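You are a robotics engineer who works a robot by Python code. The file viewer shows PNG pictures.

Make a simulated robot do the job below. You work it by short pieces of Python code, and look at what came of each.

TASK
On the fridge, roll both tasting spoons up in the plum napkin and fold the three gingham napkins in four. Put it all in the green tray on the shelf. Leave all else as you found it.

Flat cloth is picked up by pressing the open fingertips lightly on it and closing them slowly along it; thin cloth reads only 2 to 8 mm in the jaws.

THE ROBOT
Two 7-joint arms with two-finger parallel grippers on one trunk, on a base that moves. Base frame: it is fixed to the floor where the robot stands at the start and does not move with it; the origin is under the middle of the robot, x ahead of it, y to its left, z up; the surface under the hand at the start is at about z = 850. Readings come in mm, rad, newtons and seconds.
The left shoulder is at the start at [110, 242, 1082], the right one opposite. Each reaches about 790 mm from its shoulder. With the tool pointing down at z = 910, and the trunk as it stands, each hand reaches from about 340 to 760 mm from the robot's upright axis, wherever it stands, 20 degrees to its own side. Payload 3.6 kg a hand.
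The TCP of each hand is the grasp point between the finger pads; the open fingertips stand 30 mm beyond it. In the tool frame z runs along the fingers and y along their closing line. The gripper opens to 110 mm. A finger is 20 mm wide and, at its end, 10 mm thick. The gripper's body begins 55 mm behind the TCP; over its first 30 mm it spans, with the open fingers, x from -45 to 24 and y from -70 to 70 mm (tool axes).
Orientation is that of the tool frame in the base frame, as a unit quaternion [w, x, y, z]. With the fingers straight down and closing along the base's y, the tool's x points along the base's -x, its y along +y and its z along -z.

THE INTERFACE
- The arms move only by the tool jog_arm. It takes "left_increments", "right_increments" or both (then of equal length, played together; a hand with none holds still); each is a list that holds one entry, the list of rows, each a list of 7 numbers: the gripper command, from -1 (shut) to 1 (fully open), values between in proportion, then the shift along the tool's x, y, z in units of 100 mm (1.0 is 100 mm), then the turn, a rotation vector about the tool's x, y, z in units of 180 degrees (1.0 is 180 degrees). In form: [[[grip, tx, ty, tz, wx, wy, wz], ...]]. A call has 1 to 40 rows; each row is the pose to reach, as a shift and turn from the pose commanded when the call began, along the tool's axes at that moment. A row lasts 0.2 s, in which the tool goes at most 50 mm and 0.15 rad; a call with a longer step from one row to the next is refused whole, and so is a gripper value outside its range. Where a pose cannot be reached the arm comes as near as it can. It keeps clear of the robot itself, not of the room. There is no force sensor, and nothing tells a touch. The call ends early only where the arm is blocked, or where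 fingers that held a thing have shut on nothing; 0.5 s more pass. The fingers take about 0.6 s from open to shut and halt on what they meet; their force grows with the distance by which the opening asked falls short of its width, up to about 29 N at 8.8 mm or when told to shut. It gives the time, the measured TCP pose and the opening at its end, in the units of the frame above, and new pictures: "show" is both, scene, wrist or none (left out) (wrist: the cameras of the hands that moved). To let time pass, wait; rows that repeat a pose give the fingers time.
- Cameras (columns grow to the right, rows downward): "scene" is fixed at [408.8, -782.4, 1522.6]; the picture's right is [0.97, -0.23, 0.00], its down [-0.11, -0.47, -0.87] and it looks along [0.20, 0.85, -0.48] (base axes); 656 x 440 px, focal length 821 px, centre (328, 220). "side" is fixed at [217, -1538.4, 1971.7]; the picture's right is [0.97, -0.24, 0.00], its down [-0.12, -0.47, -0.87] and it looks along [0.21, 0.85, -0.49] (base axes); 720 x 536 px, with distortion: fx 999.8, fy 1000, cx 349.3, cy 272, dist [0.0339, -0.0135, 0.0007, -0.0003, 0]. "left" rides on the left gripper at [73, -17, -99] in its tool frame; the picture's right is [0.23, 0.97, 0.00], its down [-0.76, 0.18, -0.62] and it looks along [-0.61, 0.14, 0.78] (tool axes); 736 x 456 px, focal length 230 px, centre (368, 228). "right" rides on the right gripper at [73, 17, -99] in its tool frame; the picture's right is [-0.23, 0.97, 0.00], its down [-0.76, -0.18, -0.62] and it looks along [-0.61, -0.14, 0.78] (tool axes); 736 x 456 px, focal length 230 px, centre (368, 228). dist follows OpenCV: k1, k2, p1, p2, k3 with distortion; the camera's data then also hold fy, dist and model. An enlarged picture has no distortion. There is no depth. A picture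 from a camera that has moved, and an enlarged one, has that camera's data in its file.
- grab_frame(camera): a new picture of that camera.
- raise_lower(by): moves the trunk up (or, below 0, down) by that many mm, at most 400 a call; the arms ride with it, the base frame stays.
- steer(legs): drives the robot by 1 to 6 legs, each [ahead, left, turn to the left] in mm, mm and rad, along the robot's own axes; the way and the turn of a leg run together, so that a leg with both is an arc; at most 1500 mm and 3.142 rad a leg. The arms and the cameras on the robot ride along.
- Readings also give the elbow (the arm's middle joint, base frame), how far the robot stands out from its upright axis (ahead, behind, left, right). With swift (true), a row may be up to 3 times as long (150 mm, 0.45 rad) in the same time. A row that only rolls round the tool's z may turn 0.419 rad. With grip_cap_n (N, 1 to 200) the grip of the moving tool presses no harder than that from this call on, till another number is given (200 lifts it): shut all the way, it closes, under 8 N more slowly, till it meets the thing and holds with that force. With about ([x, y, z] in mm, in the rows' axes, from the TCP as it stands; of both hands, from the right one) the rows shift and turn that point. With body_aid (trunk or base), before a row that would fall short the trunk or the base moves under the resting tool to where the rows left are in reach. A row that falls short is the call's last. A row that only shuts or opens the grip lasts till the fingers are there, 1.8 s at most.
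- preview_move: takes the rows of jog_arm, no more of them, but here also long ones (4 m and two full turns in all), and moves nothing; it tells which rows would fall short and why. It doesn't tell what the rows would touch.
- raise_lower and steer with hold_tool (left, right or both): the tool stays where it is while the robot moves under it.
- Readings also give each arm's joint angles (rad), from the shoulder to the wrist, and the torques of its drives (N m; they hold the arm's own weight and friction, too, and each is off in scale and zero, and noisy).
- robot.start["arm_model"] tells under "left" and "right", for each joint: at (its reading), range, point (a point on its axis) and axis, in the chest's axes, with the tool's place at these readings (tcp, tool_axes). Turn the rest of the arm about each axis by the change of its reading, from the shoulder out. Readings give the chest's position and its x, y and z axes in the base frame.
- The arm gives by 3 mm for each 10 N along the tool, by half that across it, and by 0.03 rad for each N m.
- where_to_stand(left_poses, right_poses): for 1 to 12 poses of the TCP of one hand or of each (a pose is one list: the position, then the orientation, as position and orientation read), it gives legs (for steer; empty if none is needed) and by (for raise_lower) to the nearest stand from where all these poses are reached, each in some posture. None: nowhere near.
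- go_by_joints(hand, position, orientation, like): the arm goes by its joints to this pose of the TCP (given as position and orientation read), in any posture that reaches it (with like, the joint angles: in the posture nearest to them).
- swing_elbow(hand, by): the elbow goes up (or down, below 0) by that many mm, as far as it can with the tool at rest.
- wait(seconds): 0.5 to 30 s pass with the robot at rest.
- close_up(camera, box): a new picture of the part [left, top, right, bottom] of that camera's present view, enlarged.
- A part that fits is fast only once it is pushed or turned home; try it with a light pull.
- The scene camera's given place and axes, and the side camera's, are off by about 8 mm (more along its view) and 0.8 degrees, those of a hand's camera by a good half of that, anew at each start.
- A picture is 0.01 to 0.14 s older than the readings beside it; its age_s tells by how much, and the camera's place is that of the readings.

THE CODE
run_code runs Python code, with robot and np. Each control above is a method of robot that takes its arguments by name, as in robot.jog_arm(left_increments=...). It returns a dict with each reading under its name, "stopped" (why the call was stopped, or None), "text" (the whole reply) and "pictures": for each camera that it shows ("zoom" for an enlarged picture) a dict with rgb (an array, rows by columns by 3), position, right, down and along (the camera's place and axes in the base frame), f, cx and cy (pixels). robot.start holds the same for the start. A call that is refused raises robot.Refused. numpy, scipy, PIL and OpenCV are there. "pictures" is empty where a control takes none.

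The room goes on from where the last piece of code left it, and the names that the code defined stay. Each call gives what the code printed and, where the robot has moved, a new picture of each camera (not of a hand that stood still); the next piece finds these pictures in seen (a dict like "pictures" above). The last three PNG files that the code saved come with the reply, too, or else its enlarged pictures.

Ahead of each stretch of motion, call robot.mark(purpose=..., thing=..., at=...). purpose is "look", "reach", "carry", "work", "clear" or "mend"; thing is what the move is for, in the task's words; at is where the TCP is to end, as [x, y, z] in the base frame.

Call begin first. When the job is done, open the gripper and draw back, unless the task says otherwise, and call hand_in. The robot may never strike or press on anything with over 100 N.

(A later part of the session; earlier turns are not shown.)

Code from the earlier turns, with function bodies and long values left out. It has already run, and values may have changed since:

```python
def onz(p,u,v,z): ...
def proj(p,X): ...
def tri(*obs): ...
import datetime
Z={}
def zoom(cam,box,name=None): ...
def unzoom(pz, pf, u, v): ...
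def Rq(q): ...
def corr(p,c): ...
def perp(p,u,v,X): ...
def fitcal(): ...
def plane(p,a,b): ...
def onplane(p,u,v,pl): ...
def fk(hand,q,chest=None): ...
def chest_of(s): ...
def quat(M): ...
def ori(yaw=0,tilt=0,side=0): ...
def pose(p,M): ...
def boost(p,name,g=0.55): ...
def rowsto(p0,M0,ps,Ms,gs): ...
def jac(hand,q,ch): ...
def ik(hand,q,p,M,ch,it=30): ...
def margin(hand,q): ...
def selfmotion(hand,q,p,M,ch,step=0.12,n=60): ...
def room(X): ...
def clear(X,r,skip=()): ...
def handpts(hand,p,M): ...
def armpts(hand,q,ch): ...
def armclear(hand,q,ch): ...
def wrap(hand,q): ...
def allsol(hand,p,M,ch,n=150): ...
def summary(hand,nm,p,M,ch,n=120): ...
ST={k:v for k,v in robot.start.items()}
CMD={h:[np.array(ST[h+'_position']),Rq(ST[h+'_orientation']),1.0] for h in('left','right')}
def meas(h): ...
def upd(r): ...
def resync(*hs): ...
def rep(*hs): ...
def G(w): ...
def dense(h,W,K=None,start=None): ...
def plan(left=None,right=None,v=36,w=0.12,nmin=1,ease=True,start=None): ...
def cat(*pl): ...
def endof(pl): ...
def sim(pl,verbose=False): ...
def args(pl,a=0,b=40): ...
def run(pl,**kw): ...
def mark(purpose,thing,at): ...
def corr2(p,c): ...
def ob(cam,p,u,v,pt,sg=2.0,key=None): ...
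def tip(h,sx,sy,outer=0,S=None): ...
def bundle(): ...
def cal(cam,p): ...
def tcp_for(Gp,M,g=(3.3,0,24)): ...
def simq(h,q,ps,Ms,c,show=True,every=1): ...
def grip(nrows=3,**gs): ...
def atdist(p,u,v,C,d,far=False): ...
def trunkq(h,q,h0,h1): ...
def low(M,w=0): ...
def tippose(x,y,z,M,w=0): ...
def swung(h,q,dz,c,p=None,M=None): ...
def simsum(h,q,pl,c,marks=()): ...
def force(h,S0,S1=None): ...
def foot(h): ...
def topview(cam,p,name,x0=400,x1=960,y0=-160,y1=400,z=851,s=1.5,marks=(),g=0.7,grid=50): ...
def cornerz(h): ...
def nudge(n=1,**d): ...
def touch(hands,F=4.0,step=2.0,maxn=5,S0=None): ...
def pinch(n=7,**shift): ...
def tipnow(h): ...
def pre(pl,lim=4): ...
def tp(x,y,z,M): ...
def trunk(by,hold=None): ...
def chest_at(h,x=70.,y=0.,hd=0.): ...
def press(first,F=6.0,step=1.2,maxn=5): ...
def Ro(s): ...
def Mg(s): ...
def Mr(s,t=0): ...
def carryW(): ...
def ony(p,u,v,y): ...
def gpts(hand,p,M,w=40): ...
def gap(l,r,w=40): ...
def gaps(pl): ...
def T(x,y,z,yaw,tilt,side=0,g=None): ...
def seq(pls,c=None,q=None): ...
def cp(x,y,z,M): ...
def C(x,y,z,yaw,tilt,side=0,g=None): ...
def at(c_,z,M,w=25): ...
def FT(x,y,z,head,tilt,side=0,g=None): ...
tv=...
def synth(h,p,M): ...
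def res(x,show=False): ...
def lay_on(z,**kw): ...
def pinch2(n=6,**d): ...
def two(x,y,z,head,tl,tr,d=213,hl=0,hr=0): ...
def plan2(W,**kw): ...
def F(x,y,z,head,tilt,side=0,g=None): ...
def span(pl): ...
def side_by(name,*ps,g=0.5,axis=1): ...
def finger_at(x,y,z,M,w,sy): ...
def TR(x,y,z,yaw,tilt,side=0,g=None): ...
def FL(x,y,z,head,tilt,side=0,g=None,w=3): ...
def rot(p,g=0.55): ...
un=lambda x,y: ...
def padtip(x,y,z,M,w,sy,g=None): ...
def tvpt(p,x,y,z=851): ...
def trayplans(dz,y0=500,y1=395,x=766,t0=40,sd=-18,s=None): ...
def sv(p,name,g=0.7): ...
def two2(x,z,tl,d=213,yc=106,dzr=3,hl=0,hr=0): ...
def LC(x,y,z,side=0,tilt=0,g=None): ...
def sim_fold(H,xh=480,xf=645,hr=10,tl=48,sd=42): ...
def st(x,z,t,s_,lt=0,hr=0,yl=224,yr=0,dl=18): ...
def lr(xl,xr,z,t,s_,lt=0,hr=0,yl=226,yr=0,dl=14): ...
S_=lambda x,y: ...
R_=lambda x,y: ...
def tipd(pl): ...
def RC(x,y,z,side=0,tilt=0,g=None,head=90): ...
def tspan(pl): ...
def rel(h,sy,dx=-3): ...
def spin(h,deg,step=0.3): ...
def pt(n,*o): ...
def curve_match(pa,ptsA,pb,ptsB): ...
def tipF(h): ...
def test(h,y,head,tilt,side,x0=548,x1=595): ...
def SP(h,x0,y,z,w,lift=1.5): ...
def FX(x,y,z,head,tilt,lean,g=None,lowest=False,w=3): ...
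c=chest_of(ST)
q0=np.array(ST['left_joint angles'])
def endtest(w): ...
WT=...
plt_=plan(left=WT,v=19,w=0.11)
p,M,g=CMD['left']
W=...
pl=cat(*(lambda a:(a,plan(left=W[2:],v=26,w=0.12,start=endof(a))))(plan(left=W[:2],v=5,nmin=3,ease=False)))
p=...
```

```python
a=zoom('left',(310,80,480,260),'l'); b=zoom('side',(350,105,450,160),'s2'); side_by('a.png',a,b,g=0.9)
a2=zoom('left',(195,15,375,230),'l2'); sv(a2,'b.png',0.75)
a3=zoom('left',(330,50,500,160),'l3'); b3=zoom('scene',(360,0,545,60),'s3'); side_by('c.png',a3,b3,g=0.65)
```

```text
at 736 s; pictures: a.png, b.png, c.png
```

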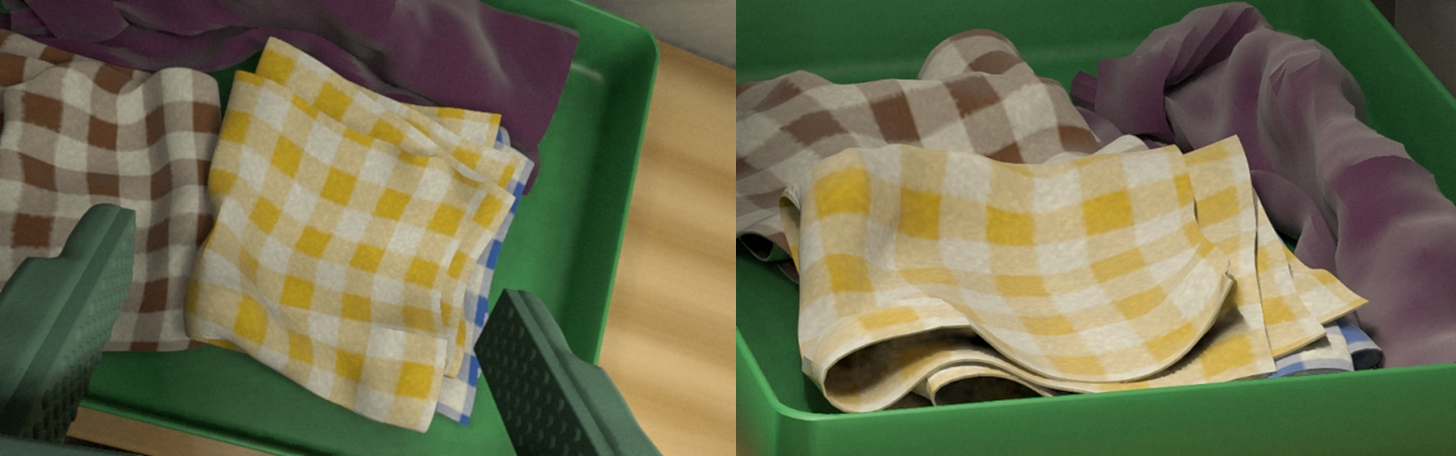

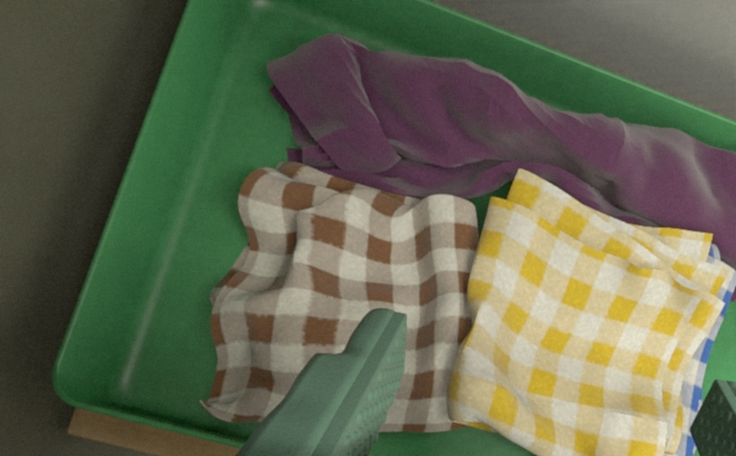

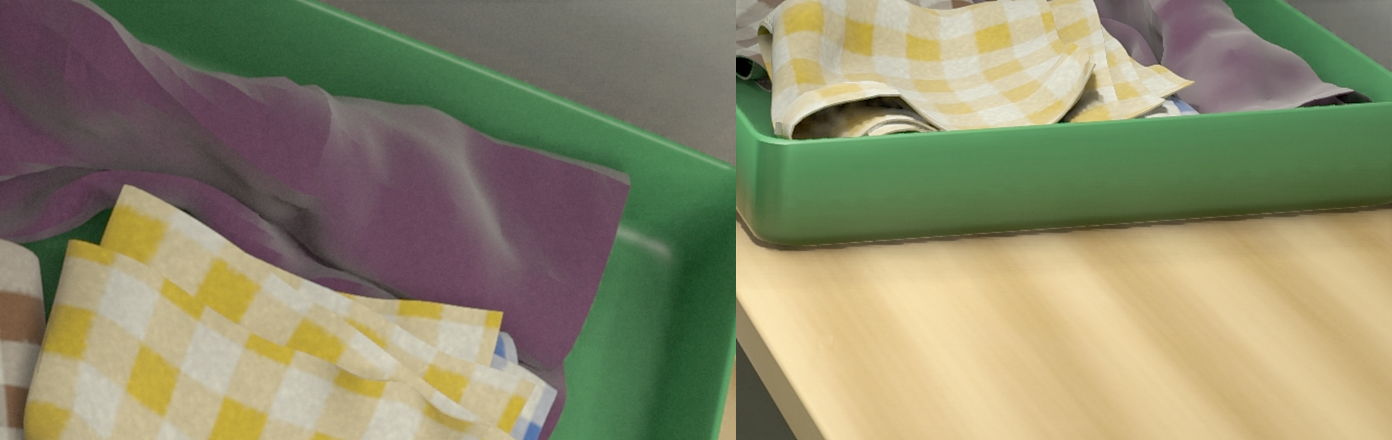

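```python
l=Z['l']; s=cal('side',Z['s2'])
try: l=cal('left',l)
except Exception as e: print('no cal',e)
pt('ridge far inner',(l,272,37),(s,1237-736,135))
pt('ridge far outer',(l,236,70),(s,1176-736,146))
pt('corner F',(l,500,114),(s,1368-736,301))
pt('corner L',(l,516,194),(s,1275-736,372))
pt('corner Q',(l,484,187),(s,1230-736,262))
pt('tube end',(l,428,428),(s,812-736,362))
print(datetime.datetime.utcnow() if hasattr(datetime,'datetime') else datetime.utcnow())
```

```text
ridge far inner [ 851.3  380.4 1223.6] [0.6, 0.6]
ridge far outer [ 836.   392.5 1217. ] [1.0, 1.0]
corner F [ 854.7  266.9 1215. ] [0.1, 0.1]
corner L [ 822.1  246.9 1205.4] [1.1, 1.1]
corner Q [ 813.1  272.  1227.6] [2.3, 2.3]
tube end [ 696.5  270.3 1211.7] [2.9, 2.9]
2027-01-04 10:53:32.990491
at 736 s; pictures: none, as the robot has not moved
```

```python
W=[F(595,325,1335,3,42,0,1.0)]
pl=plan(left=W,v=34)
if pre(pl,lim=20):
    mark('clear','green tray',list(W[-1][0]))
    r=run(pl)
s0=robot.start['pictures']['side']; s1=robot.grab_frame(camera='side')['pictures']['side']
side_by('a.png',s0,s1,g=0.8)
c0=robot.start['pictures']['scene']; c1=robot.grab_frame(camera='scene')['pictures']['scene']
side_by('b.png',c0,c1,g=0.8)
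```

```text
sim left 6 margin (0.54, 1, 5) {'wallL': (30, 5)} end q [ 2.42  1.04 -1.84  1.82  2.   -1.63 -1.82] elb [ 249.  496. 1409.]
left p [ 581.7  323.8 1365.2] err [-0.7 -0.5  1.2] rot 0.006 w 108.9 q [ 2.42  1.04 -1.83  1.83  2.   -1.64 -1.81] elb [ 249.  496. 1409.] ('wallL', 29)
t 737.9 chest [93.6, 0.3, 1287.3] base [70.3, -1.0, 0.0]
at 738 s; pictures: scene, left, side, a.png, b.png
```

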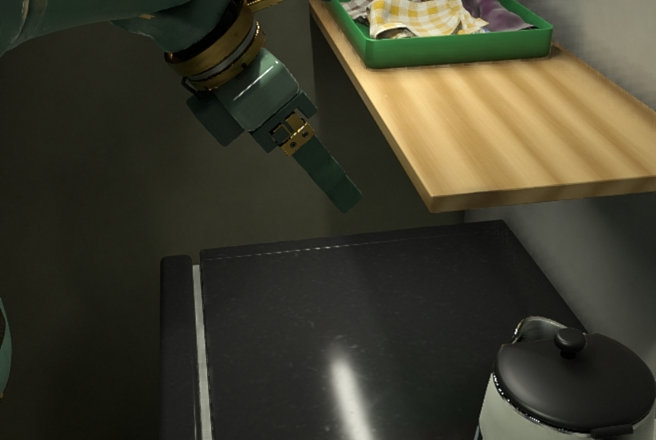

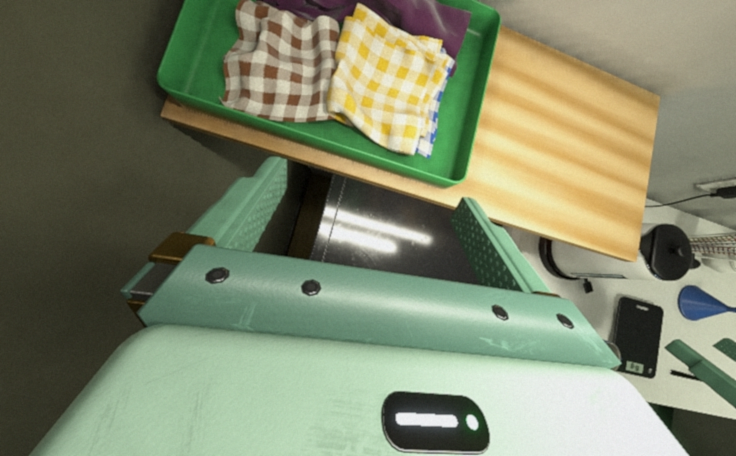

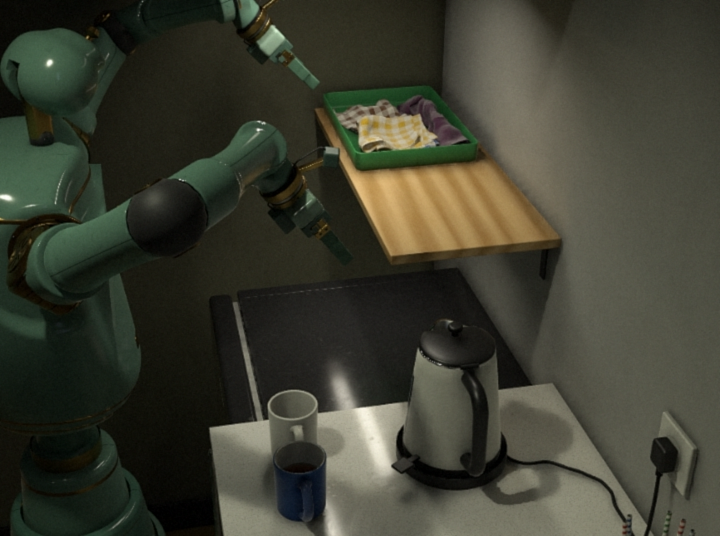

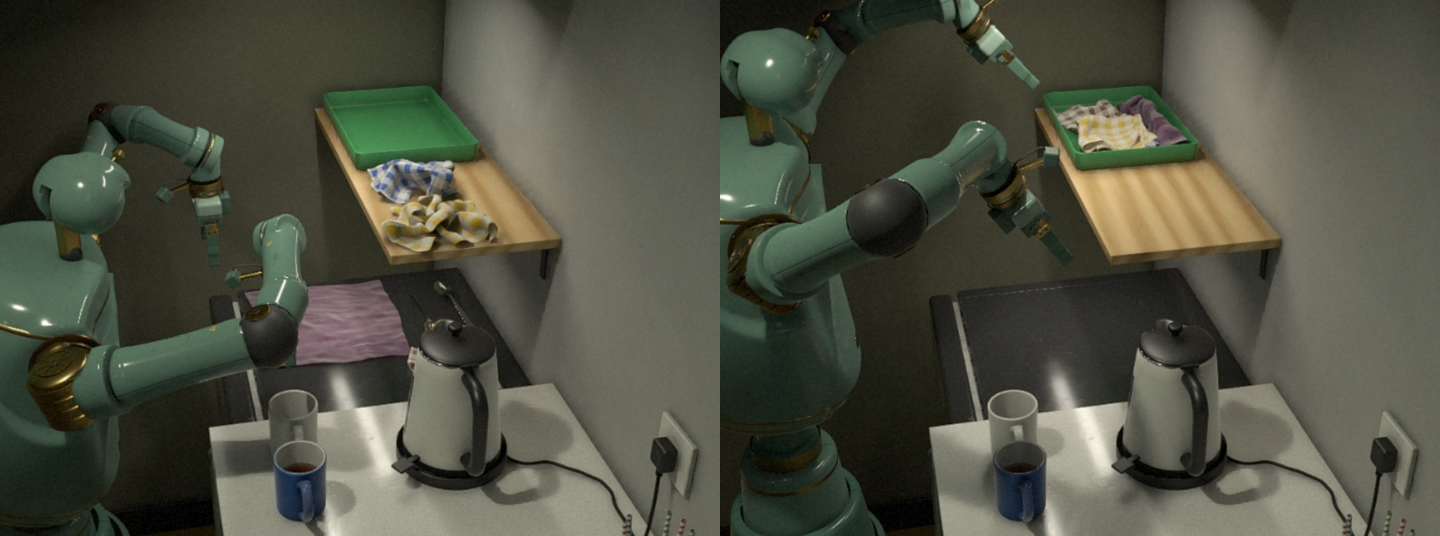

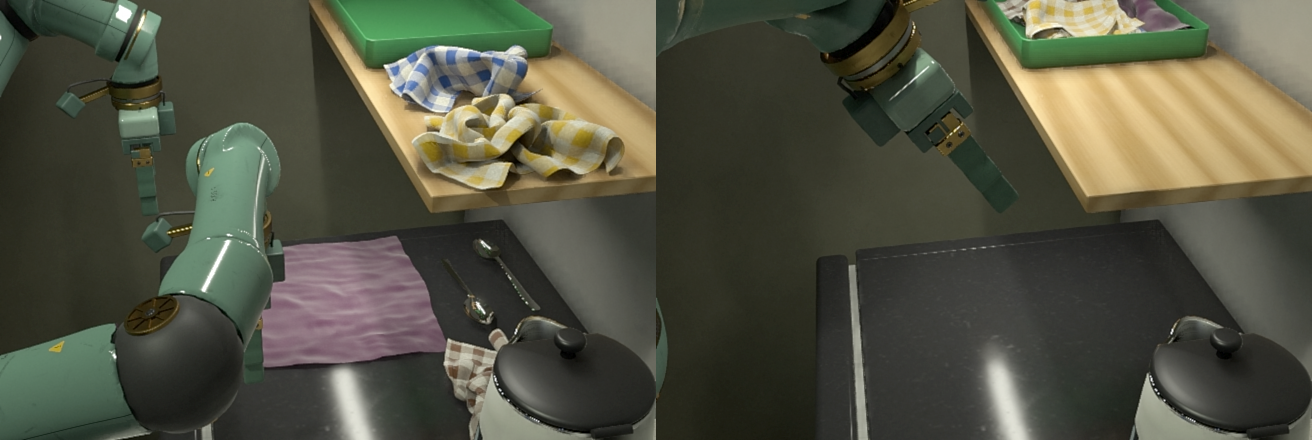

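Request:
hand_in()

```text
Handed in.
```

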